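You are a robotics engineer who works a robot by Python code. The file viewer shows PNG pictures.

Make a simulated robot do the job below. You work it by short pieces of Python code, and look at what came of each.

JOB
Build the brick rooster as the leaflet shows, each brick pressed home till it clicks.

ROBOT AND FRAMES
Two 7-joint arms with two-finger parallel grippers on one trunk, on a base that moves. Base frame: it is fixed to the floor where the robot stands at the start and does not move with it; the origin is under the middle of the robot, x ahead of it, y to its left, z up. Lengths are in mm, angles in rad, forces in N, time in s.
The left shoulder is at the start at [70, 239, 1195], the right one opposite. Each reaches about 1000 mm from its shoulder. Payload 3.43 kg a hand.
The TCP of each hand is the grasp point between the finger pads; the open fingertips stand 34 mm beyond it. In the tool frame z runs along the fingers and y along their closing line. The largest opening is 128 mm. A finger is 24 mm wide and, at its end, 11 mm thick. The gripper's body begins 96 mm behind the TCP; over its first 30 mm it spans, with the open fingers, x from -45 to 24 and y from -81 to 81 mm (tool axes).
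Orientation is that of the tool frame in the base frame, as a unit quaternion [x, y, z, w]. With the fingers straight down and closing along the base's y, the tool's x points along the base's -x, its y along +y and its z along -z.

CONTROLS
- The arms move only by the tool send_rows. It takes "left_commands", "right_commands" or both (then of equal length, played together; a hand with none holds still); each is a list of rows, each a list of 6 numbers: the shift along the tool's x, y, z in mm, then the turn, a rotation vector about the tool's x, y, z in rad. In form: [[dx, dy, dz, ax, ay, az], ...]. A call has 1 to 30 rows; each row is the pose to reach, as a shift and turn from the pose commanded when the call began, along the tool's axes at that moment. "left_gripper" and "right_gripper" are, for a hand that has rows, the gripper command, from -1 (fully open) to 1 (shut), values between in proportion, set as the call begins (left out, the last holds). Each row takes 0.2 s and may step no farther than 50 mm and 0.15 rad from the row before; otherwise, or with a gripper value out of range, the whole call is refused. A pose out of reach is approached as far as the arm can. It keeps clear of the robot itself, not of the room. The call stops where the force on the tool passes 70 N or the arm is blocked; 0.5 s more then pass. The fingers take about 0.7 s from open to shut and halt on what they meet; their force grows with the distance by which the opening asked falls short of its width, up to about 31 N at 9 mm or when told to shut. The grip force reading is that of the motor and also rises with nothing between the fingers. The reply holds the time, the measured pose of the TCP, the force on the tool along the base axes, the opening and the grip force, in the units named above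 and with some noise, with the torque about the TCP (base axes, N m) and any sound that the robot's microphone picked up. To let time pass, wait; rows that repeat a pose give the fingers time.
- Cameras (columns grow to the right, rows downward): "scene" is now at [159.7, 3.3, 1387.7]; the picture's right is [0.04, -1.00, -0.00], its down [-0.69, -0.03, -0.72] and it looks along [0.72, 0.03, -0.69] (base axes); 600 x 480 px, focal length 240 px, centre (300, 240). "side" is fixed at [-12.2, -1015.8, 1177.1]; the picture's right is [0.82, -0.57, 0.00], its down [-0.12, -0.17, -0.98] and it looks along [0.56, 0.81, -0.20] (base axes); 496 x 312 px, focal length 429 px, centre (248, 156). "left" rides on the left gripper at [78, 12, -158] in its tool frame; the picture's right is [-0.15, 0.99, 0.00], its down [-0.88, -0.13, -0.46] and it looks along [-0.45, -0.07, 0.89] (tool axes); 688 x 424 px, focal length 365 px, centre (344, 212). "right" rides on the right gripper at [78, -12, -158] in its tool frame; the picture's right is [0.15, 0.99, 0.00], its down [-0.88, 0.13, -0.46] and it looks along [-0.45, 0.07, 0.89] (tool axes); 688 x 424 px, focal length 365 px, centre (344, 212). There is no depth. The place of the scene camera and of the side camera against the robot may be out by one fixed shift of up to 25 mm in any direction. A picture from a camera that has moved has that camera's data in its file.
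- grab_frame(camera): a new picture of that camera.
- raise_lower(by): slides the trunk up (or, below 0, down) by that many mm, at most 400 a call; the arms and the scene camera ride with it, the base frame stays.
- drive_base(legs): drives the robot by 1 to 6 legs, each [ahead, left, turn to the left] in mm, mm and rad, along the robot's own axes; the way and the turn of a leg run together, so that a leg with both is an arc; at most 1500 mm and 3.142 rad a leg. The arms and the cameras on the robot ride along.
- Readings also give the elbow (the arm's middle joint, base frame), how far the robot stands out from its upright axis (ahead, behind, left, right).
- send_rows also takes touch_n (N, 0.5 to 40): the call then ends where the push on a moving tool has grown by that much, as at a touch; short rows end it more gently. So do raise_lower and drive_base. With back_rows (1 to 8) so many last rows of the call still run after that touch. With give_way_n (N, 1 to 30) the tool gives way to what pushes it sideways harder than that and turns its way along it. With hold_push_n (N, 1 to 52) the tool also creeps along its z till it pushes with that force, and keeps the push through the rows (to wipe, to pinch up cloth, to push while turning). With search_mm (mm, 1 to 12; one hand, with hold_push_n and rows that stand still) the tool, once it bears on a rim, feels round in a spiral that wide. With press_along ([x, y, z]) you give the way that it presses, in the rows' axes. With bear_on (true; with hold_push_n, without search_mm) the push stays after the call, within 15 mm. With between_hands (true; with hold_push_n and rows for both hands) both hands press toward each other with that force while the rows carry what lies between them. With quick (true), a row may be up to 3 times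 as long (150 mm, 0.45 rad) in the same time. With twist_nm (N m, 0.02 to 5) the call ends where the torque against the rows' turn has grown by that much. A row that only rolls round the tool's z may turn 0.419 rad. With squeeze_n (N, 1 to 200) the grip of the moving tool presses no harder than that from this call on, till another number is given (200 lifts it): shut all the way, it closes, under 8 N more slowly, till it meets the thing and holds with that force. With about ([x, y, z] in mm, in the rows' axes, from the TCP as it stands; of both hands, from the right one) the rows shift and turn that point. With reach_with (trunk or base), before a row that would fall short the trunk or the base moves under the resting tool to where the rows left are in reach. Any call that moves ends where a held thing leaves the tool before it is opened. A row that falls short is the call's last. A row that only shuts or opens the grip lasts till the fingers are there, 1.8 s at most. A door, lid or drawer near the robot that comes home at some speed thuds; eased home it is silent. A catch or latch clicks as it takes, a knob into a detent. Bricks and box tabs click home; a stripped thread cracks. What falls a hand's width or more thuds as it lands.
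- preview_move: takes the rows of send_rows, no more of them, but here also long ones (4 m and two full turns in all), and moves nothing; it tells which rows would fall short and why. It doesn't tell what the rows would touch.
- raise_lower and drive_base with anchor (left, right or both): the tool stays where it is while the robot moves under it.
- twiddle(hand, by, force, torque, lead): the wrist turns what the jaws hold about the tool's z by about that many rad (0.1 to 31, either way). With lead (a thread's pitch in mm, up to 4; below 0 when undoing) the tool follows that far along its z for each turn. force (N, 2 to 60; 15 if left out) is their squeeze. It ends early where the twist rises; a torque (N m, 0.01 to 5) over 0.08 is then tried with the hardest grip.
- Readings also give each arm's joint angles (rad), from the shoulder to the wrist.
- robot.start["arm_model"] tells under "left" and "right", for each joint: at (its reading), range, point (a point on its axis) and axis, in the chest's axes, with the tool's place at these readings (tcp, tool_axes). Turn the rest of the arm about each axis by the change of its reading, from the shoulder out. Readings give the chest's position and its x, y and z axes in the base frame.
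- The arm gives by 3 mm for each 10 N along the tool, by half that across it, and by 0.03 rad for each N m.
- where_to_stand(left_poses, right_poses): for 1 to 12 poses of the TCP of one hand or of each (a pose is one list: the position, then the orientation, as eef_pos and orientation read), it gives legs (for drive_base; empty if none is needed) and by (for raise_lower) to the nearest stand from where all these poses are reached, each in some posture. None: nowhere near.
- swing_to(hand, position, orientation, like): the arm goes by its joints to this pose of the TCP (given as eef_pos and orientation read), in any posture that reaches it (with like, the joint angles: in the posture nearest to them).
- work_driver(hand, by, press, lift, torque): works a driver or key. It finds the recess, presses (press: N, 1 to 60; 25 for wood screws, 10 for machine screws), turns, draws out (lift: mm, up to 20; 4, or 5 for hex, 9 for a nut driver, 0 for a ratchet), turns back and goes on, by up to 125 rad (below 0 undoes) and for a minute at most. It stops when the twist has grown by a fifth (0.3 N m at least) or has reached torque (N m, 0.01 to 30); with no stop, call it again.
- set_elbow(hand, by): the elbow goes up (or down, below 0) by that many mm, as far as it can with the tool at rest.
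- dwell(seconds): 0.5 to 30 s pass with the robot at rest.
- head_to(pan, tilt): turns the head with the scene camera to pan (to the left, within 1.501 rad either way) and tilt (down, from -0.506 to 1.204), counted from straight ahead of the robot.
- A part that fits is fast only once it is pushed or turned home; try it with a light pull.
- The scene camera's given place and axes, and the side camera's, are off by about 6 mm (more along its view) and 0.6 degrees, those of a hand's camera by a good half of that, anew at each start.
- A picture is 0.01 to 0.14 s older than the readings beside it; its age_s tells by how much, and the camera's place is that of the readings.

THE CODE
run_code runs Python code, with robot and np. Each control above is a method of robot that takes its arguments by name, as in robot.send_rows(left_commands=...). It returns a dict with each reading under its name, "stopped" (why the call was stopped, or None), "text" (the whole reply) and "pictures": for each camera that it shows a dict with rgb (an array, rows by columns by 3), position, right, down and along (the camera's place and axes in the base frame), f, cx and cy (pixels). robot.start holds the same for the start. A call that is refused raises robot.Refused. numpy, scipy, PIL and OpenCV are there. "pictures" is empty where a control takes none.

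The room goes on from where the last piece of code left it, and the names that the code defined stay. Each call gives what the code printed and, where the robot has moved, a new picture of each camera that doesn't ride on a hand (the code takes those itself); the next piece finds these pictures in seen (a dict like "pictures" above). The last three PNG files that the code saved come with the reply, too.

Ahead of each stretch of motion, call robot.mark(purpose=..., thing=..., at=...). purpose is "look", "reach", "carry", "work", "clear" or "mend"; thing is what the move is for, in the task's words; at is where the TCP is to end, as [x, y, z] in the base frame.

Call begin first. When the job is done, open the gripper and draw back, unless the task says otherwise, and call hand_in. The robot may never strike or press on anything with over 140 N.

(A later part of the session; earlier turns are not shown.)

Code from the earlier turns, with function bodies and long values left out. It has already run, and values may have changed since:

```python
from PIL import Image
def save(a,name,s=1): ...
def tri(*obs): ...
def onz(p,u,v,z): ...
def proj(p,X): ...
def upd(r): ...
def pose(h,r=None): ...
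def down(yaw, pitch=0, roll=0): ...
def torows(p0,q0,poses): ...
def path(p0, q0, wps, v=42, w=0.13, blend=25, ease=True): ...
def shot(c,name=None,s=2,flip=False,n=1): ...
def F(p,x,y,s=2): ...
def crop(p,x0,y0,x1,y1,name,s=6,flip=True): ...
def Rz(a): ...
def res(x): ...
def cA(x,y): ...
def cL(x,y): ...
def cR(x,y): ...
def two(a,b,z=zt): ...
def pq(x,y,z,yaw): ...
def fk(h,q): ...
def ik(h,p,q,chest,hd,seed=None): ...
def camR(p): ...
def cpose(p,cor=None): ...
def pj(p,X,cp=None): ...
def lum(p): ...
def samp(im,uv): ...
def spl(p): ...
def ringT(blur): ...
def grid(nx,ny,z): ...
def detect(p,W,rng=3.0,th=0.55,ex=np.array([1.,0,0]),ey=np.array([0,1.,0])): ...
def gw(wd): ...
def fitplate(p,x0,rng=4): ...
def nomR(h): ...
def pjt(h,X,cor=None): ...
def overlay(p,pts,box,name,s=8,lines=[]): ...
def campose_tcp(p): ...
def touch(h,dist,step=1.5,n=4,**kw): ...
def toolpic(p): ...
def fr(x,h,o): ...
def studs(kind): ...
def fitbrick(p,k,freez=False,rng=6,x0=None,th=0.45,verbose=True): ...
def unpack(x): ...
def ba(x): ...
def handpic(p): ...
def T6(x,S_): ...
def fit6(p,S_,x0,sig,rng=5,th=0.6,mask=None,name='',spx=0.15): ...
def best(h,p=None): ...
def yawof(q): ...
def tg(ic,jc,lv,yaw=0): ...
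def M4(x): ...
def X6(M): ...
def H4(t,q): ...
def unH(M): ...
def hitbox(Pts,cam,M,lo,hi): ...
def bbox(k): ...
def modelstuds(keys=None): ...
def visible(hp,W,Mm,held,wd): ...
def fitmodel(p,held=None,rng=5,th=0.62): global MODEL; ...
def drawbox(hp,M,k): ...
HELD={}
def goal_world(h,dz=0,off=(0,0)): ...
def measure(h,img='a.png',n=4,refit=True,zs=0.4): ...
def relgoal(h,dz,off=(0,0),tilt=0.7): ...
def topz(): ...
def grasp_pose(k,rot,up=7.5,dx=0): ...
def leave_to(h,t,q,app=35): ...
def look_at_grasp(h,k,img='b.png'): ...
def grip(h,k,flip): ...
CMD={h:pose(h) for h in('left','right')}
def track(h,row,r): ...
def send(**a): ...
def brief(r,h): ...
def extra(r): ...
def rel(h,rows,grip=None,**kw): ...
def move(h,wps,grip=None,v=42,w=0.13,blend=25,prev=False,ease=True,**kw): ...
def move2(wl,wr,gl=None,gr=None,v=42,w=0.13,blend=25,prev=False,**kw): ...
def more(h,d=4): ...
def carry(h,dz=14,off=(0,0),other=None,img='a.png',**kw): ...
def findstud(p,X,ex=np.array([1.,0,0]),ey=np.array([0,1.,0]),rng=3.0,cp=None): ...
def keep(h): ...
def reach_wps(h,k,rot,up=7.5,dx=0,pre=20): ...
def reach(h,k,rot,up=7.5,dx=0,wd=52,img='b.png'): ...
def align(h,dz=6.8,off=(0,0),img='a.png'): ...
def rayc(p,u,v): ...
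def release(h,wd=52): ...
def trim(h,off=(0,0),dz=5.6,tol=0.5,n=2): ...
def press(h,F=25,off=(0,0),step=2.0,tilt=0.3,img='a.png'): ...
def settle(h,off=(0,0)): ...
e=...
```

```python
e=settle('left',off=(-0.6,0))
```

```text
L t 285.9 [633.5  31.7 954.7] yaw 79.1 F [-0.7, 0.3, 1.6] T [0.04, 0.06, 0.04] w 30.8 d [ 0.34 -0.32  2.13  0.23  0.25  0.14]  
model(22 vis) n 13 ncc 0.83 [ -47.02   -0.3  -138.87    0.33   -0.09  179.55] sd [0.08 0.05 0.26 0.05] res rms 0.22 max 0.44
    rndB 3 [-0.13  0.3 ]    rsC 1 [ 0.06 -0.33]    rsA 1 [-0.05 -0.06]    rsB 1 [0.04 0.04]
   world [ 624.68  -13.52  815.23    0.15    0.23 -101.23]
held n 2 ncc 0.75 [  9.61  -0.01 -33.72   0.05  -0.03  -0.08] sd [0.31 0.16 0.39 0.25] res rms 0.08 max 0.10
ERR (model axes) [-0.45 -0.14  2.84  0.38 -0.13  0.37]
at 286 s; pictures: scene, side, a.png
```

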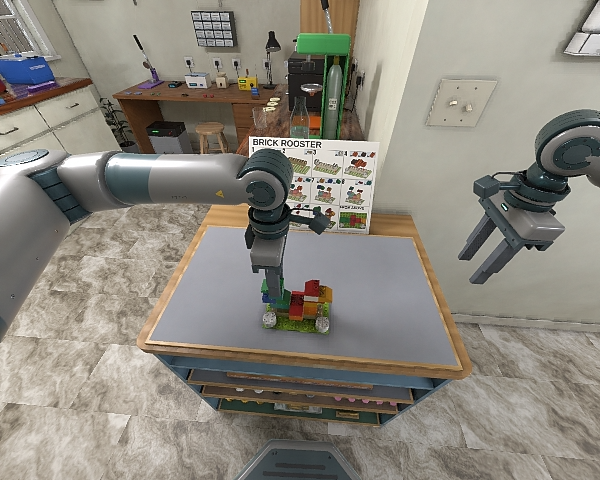

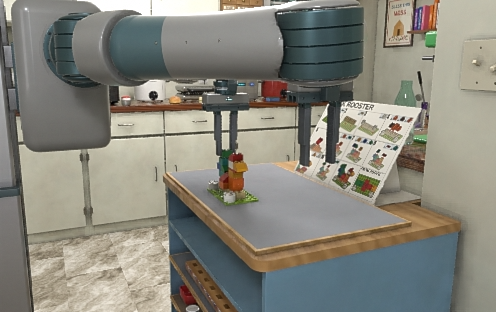

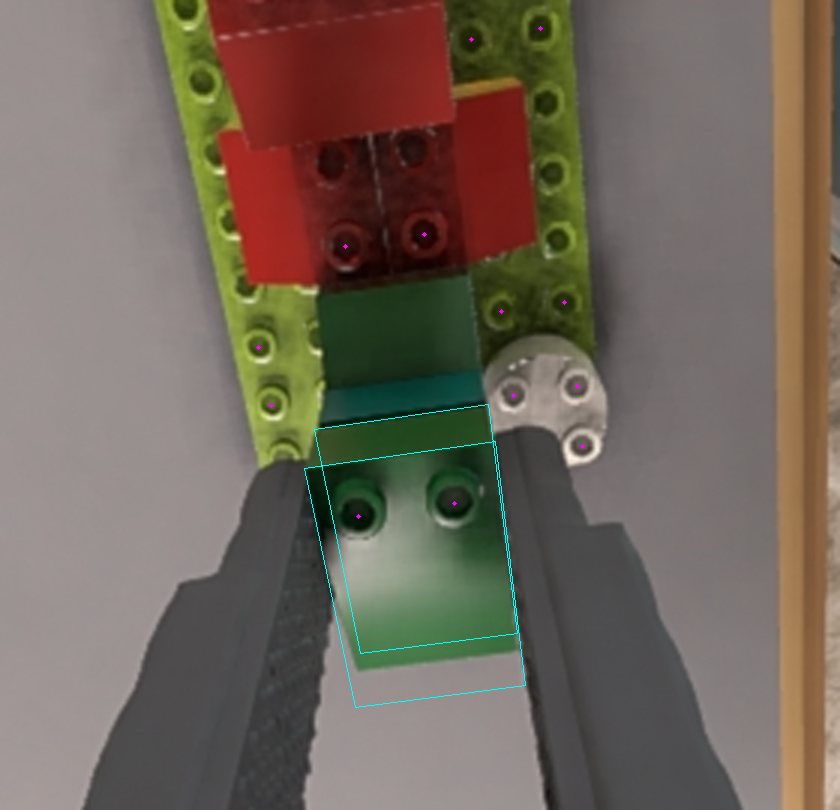

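```python
r,e=more('left',8.5)
```

```text
L t 287.2 [633.3  32.6 950.9] yaw 79.1 F [-0.8, 1.3, 14.6] T [0.04, 0.04, -0.04] w 30.8 d [ 0.34 -0.32  2.13  0.23  0.25  0.14]  click
model(22 vis) n 13 ncc 0.84 [ -47.02    0.12 -135.07    0.14   -0.11  179.5 ] sd [0.06 0.05 0.22 0.05] res rms 0.19 max 0.44
    rndB 3 [-0.14  0.18]    rsC 1 [-0.   -0.39]    rsA 1 [ 0.09 -0.1 ]    rsB 1 [-0.    0.07]
   world [ 624.6   -12.44  815.12    0.19    0.26 -101.29]
held n 2 ncc 0.74 [  9.76  -0.05 -34.07   0.05  -0.01  -0.08] sd [0.41 0.17 0.78 0.25] res rms 0.05 max 0.06
ERR (model axes) [-0.58 -0.08 -1.3   0.18 -0.11  0.42]
at 287 s; pictures: scene, side, a.png
```

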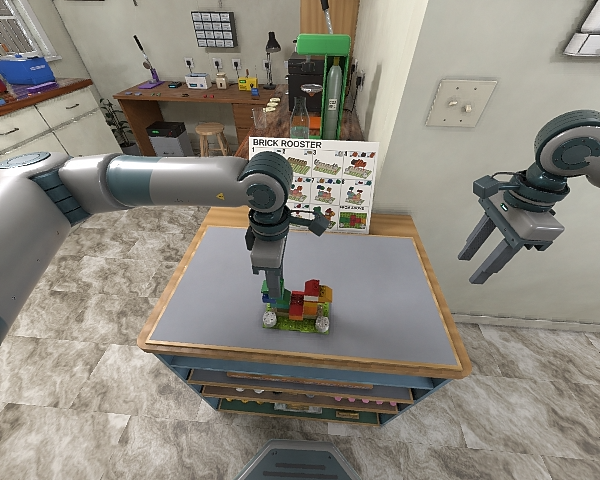

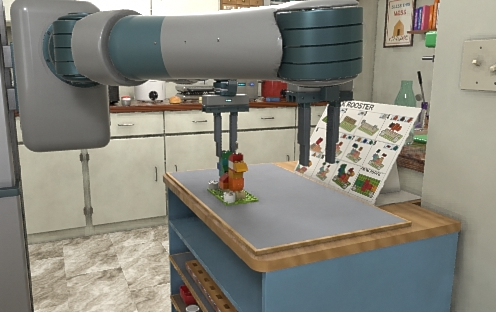

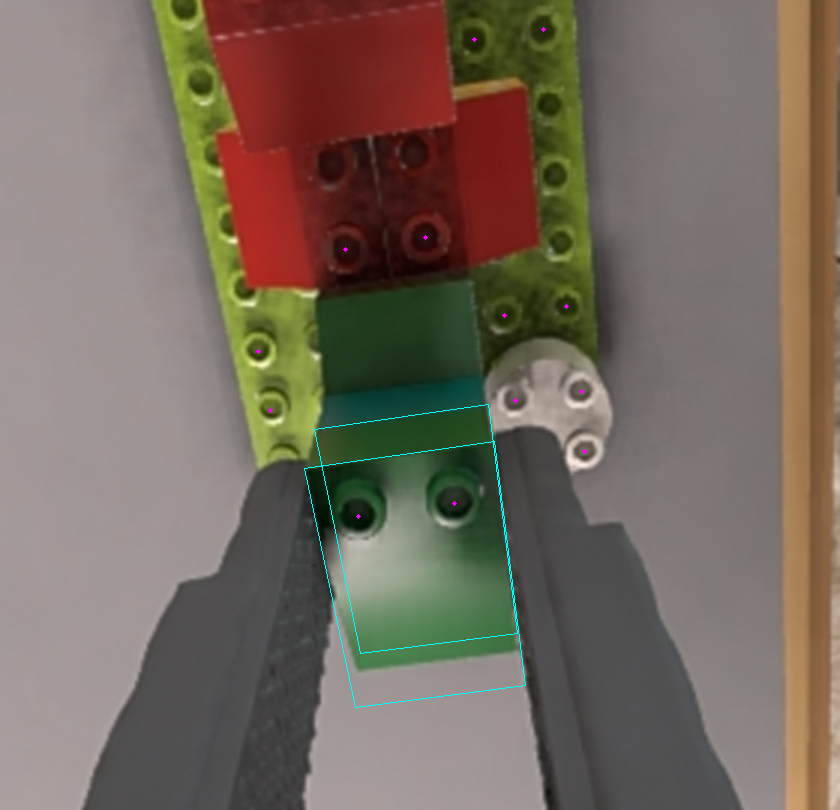

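```python
release('left')
p0,q0=CMD['left']
qf=down(195,24);tf=np.array([765,62,1005.])
w=[(p0+[0,0,55],q0),(tf,qf)]
print(move('left',w,blend=14,prev=True)['text'])
robot.mark(purpose='clear',thing='brick rooster',at=list(tf))
r=move('left',w,grip=-1,blend=14)
p=shot('left',None,n=10)
xm,hp,uv=fitmodel(p)
c=pj(hp,T6(xm,np.array([[0,0,60.]])))[0];print(c)
a=p['rgb'][int(c[1])-110:int(c[1])+100,int(c[0])-125:int(c[0])+125][::-1,::-1]
Image.fromarray(a.copy()).resize((1500,1260),Image.BICUBIC).save('a.png')
ps=shot('scene',None,n=8);crop(ps,245,260,350,345,'b.png',10,flip=False)
pd=shot('side',None,n=8);crop(pd,190,135,280,215,'c.png',10,flip=False)
```

```text
L t 287.9 [633.4  32.4 951. ] yaw 79.1 F [-1.2, 2.3, 3.6] T [0.03, -0.02, -0.03] w 30.8 d [ 0.34 -0.32  2.13  0.23  0.25  0.14]  
L t 288.8 [633.5  32.4 951.3] yaw 79.1 F [-0.12, 0.29, -0.31] T [0.01, 0.02, 0.01] w 51.8 d [0.34 0.28 0.35 0.33 0.03 0.11]  
model(25 vis) n 16 ncc 0.81 [ -47.21   -0.06 -135.32    0.27   -0.19  179.46] sd [0.06 0.05 0.14 0.04] res rms 0.20 max 0.56
    rndB 3 [-0.1   0.23]    rsC 1 [ 0.   -0.19]    rsA 1 [ 0.15 -0.02]    rsB 1 [ 0.28 -0.04]    glong 2 [-0.17  0.07]
   world [ 624.65  -12.55  815.96    0.2     0.3  -101.39]
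every row is in reach
L t 292.9 [ 764.6   62.6 1005.9] yaw -165.0 F [-0.2, 0.0, -0.6] T [0.01, -0.01, 0.0] w 128.1 d [-0.4   0.6   0.9  -0.33 -0.06 -0.01]  
model(27 vis) n 9 ncc 0.70 [  62.94   35.99 -236.01   20.84   10.37   65.81] sd [0.23 0.17 0.63 0.11] res rms 0.26 max 0.84
    tanB 1 [-0.84 -0.24]    rsC 1 [0.24 0.21]    blue 1 [-0.01 -0.19]
   world [ 624.9   -12.76  816.01   -0.99   -0.32 -101.16]
[387.29 200.6 ]
at 293 s; pictures: scene, side, a.png, b.png, c.png
```

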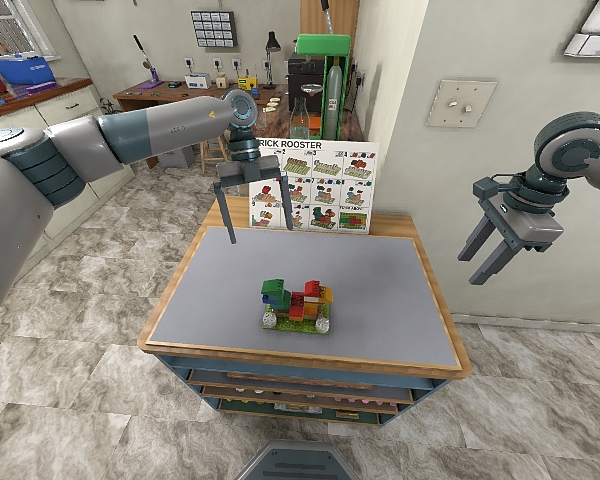

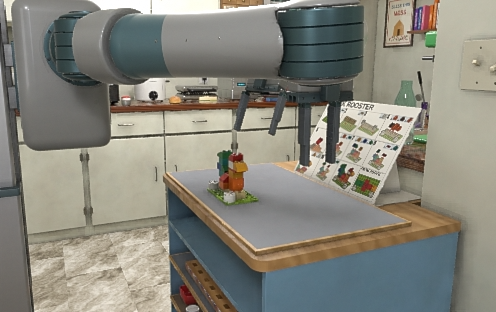

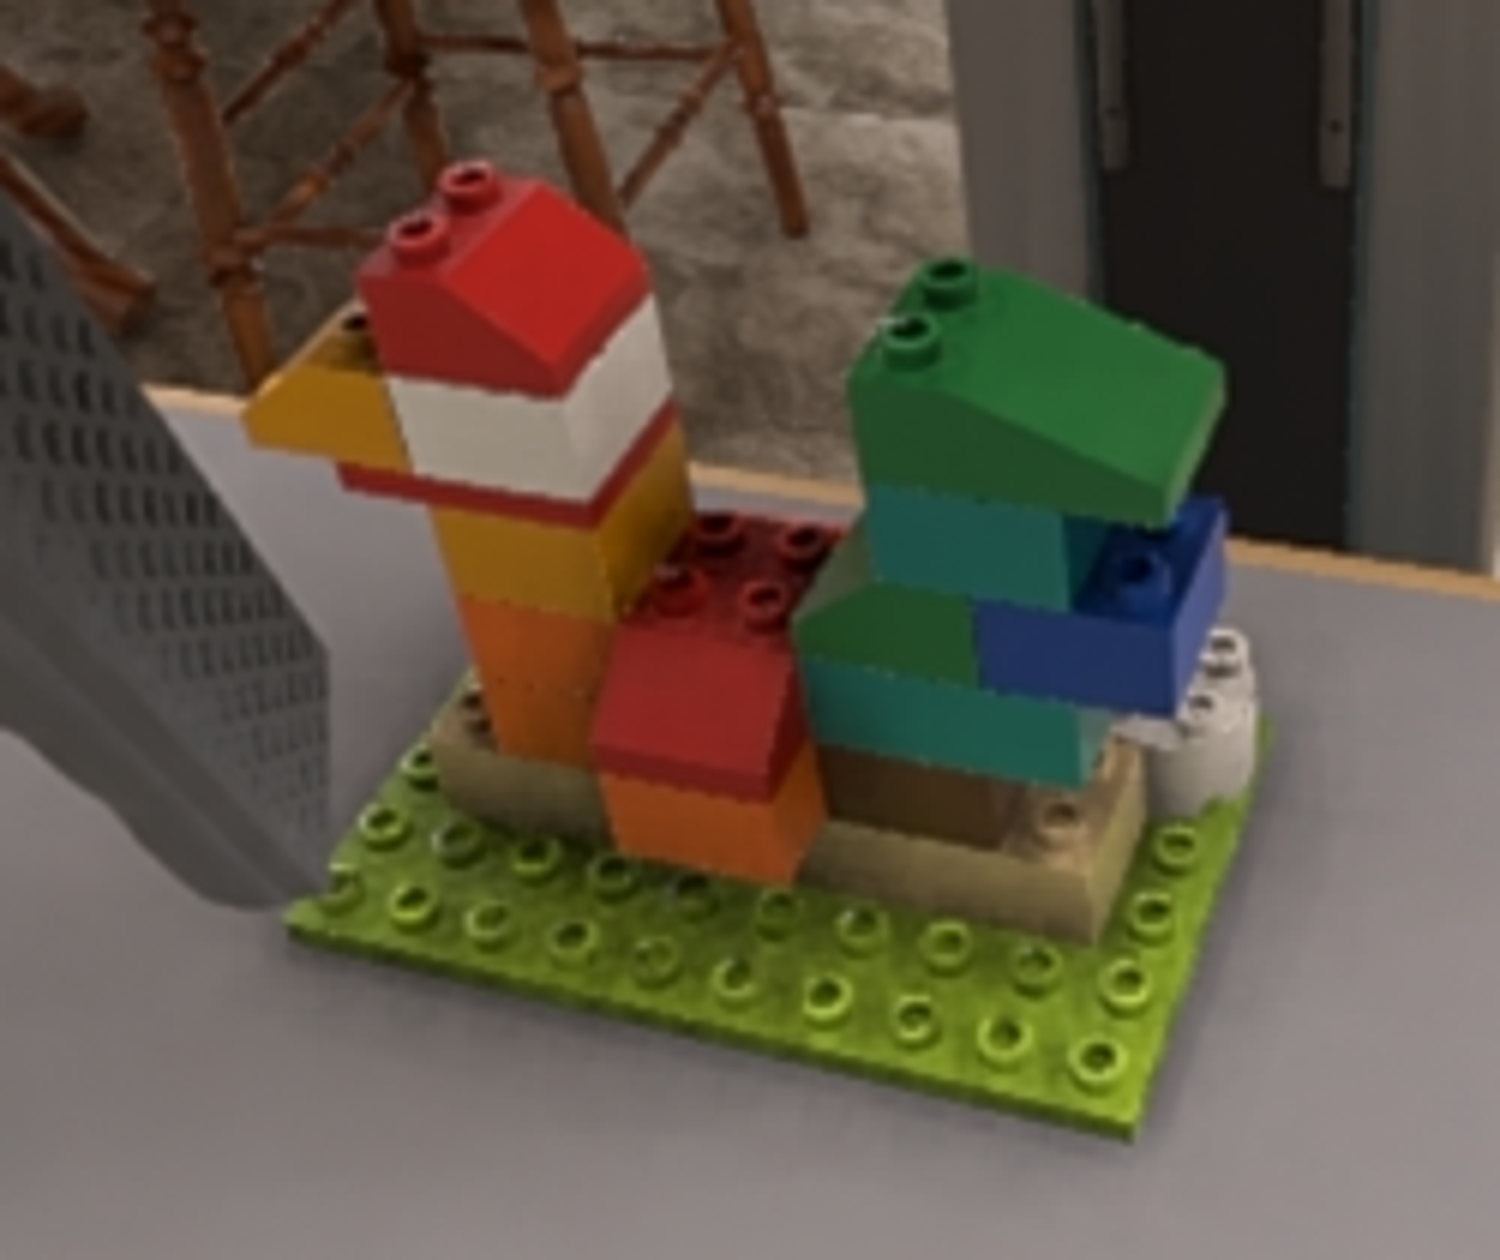

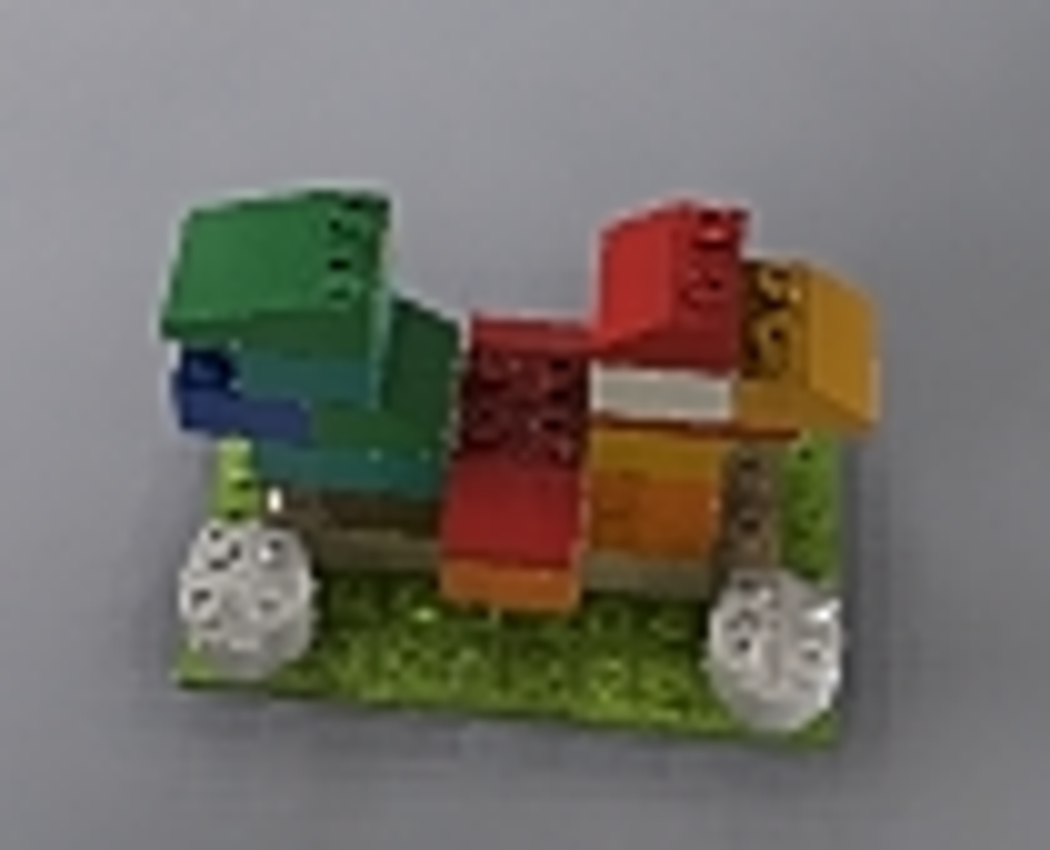

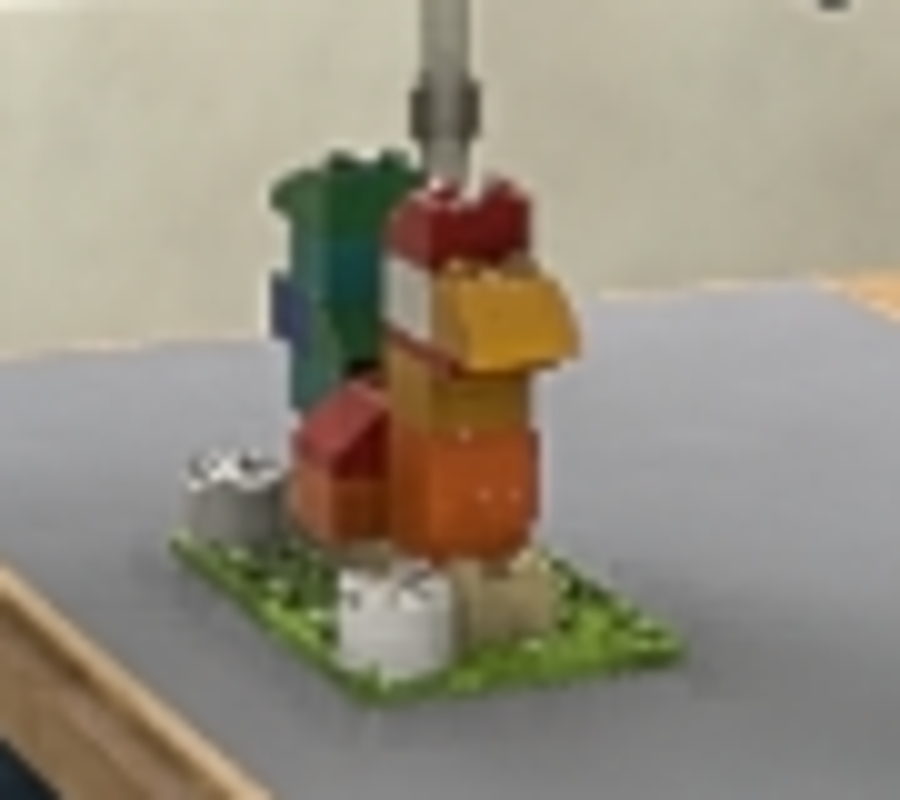

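Request:
hand_in()

```text
Handed in.
```

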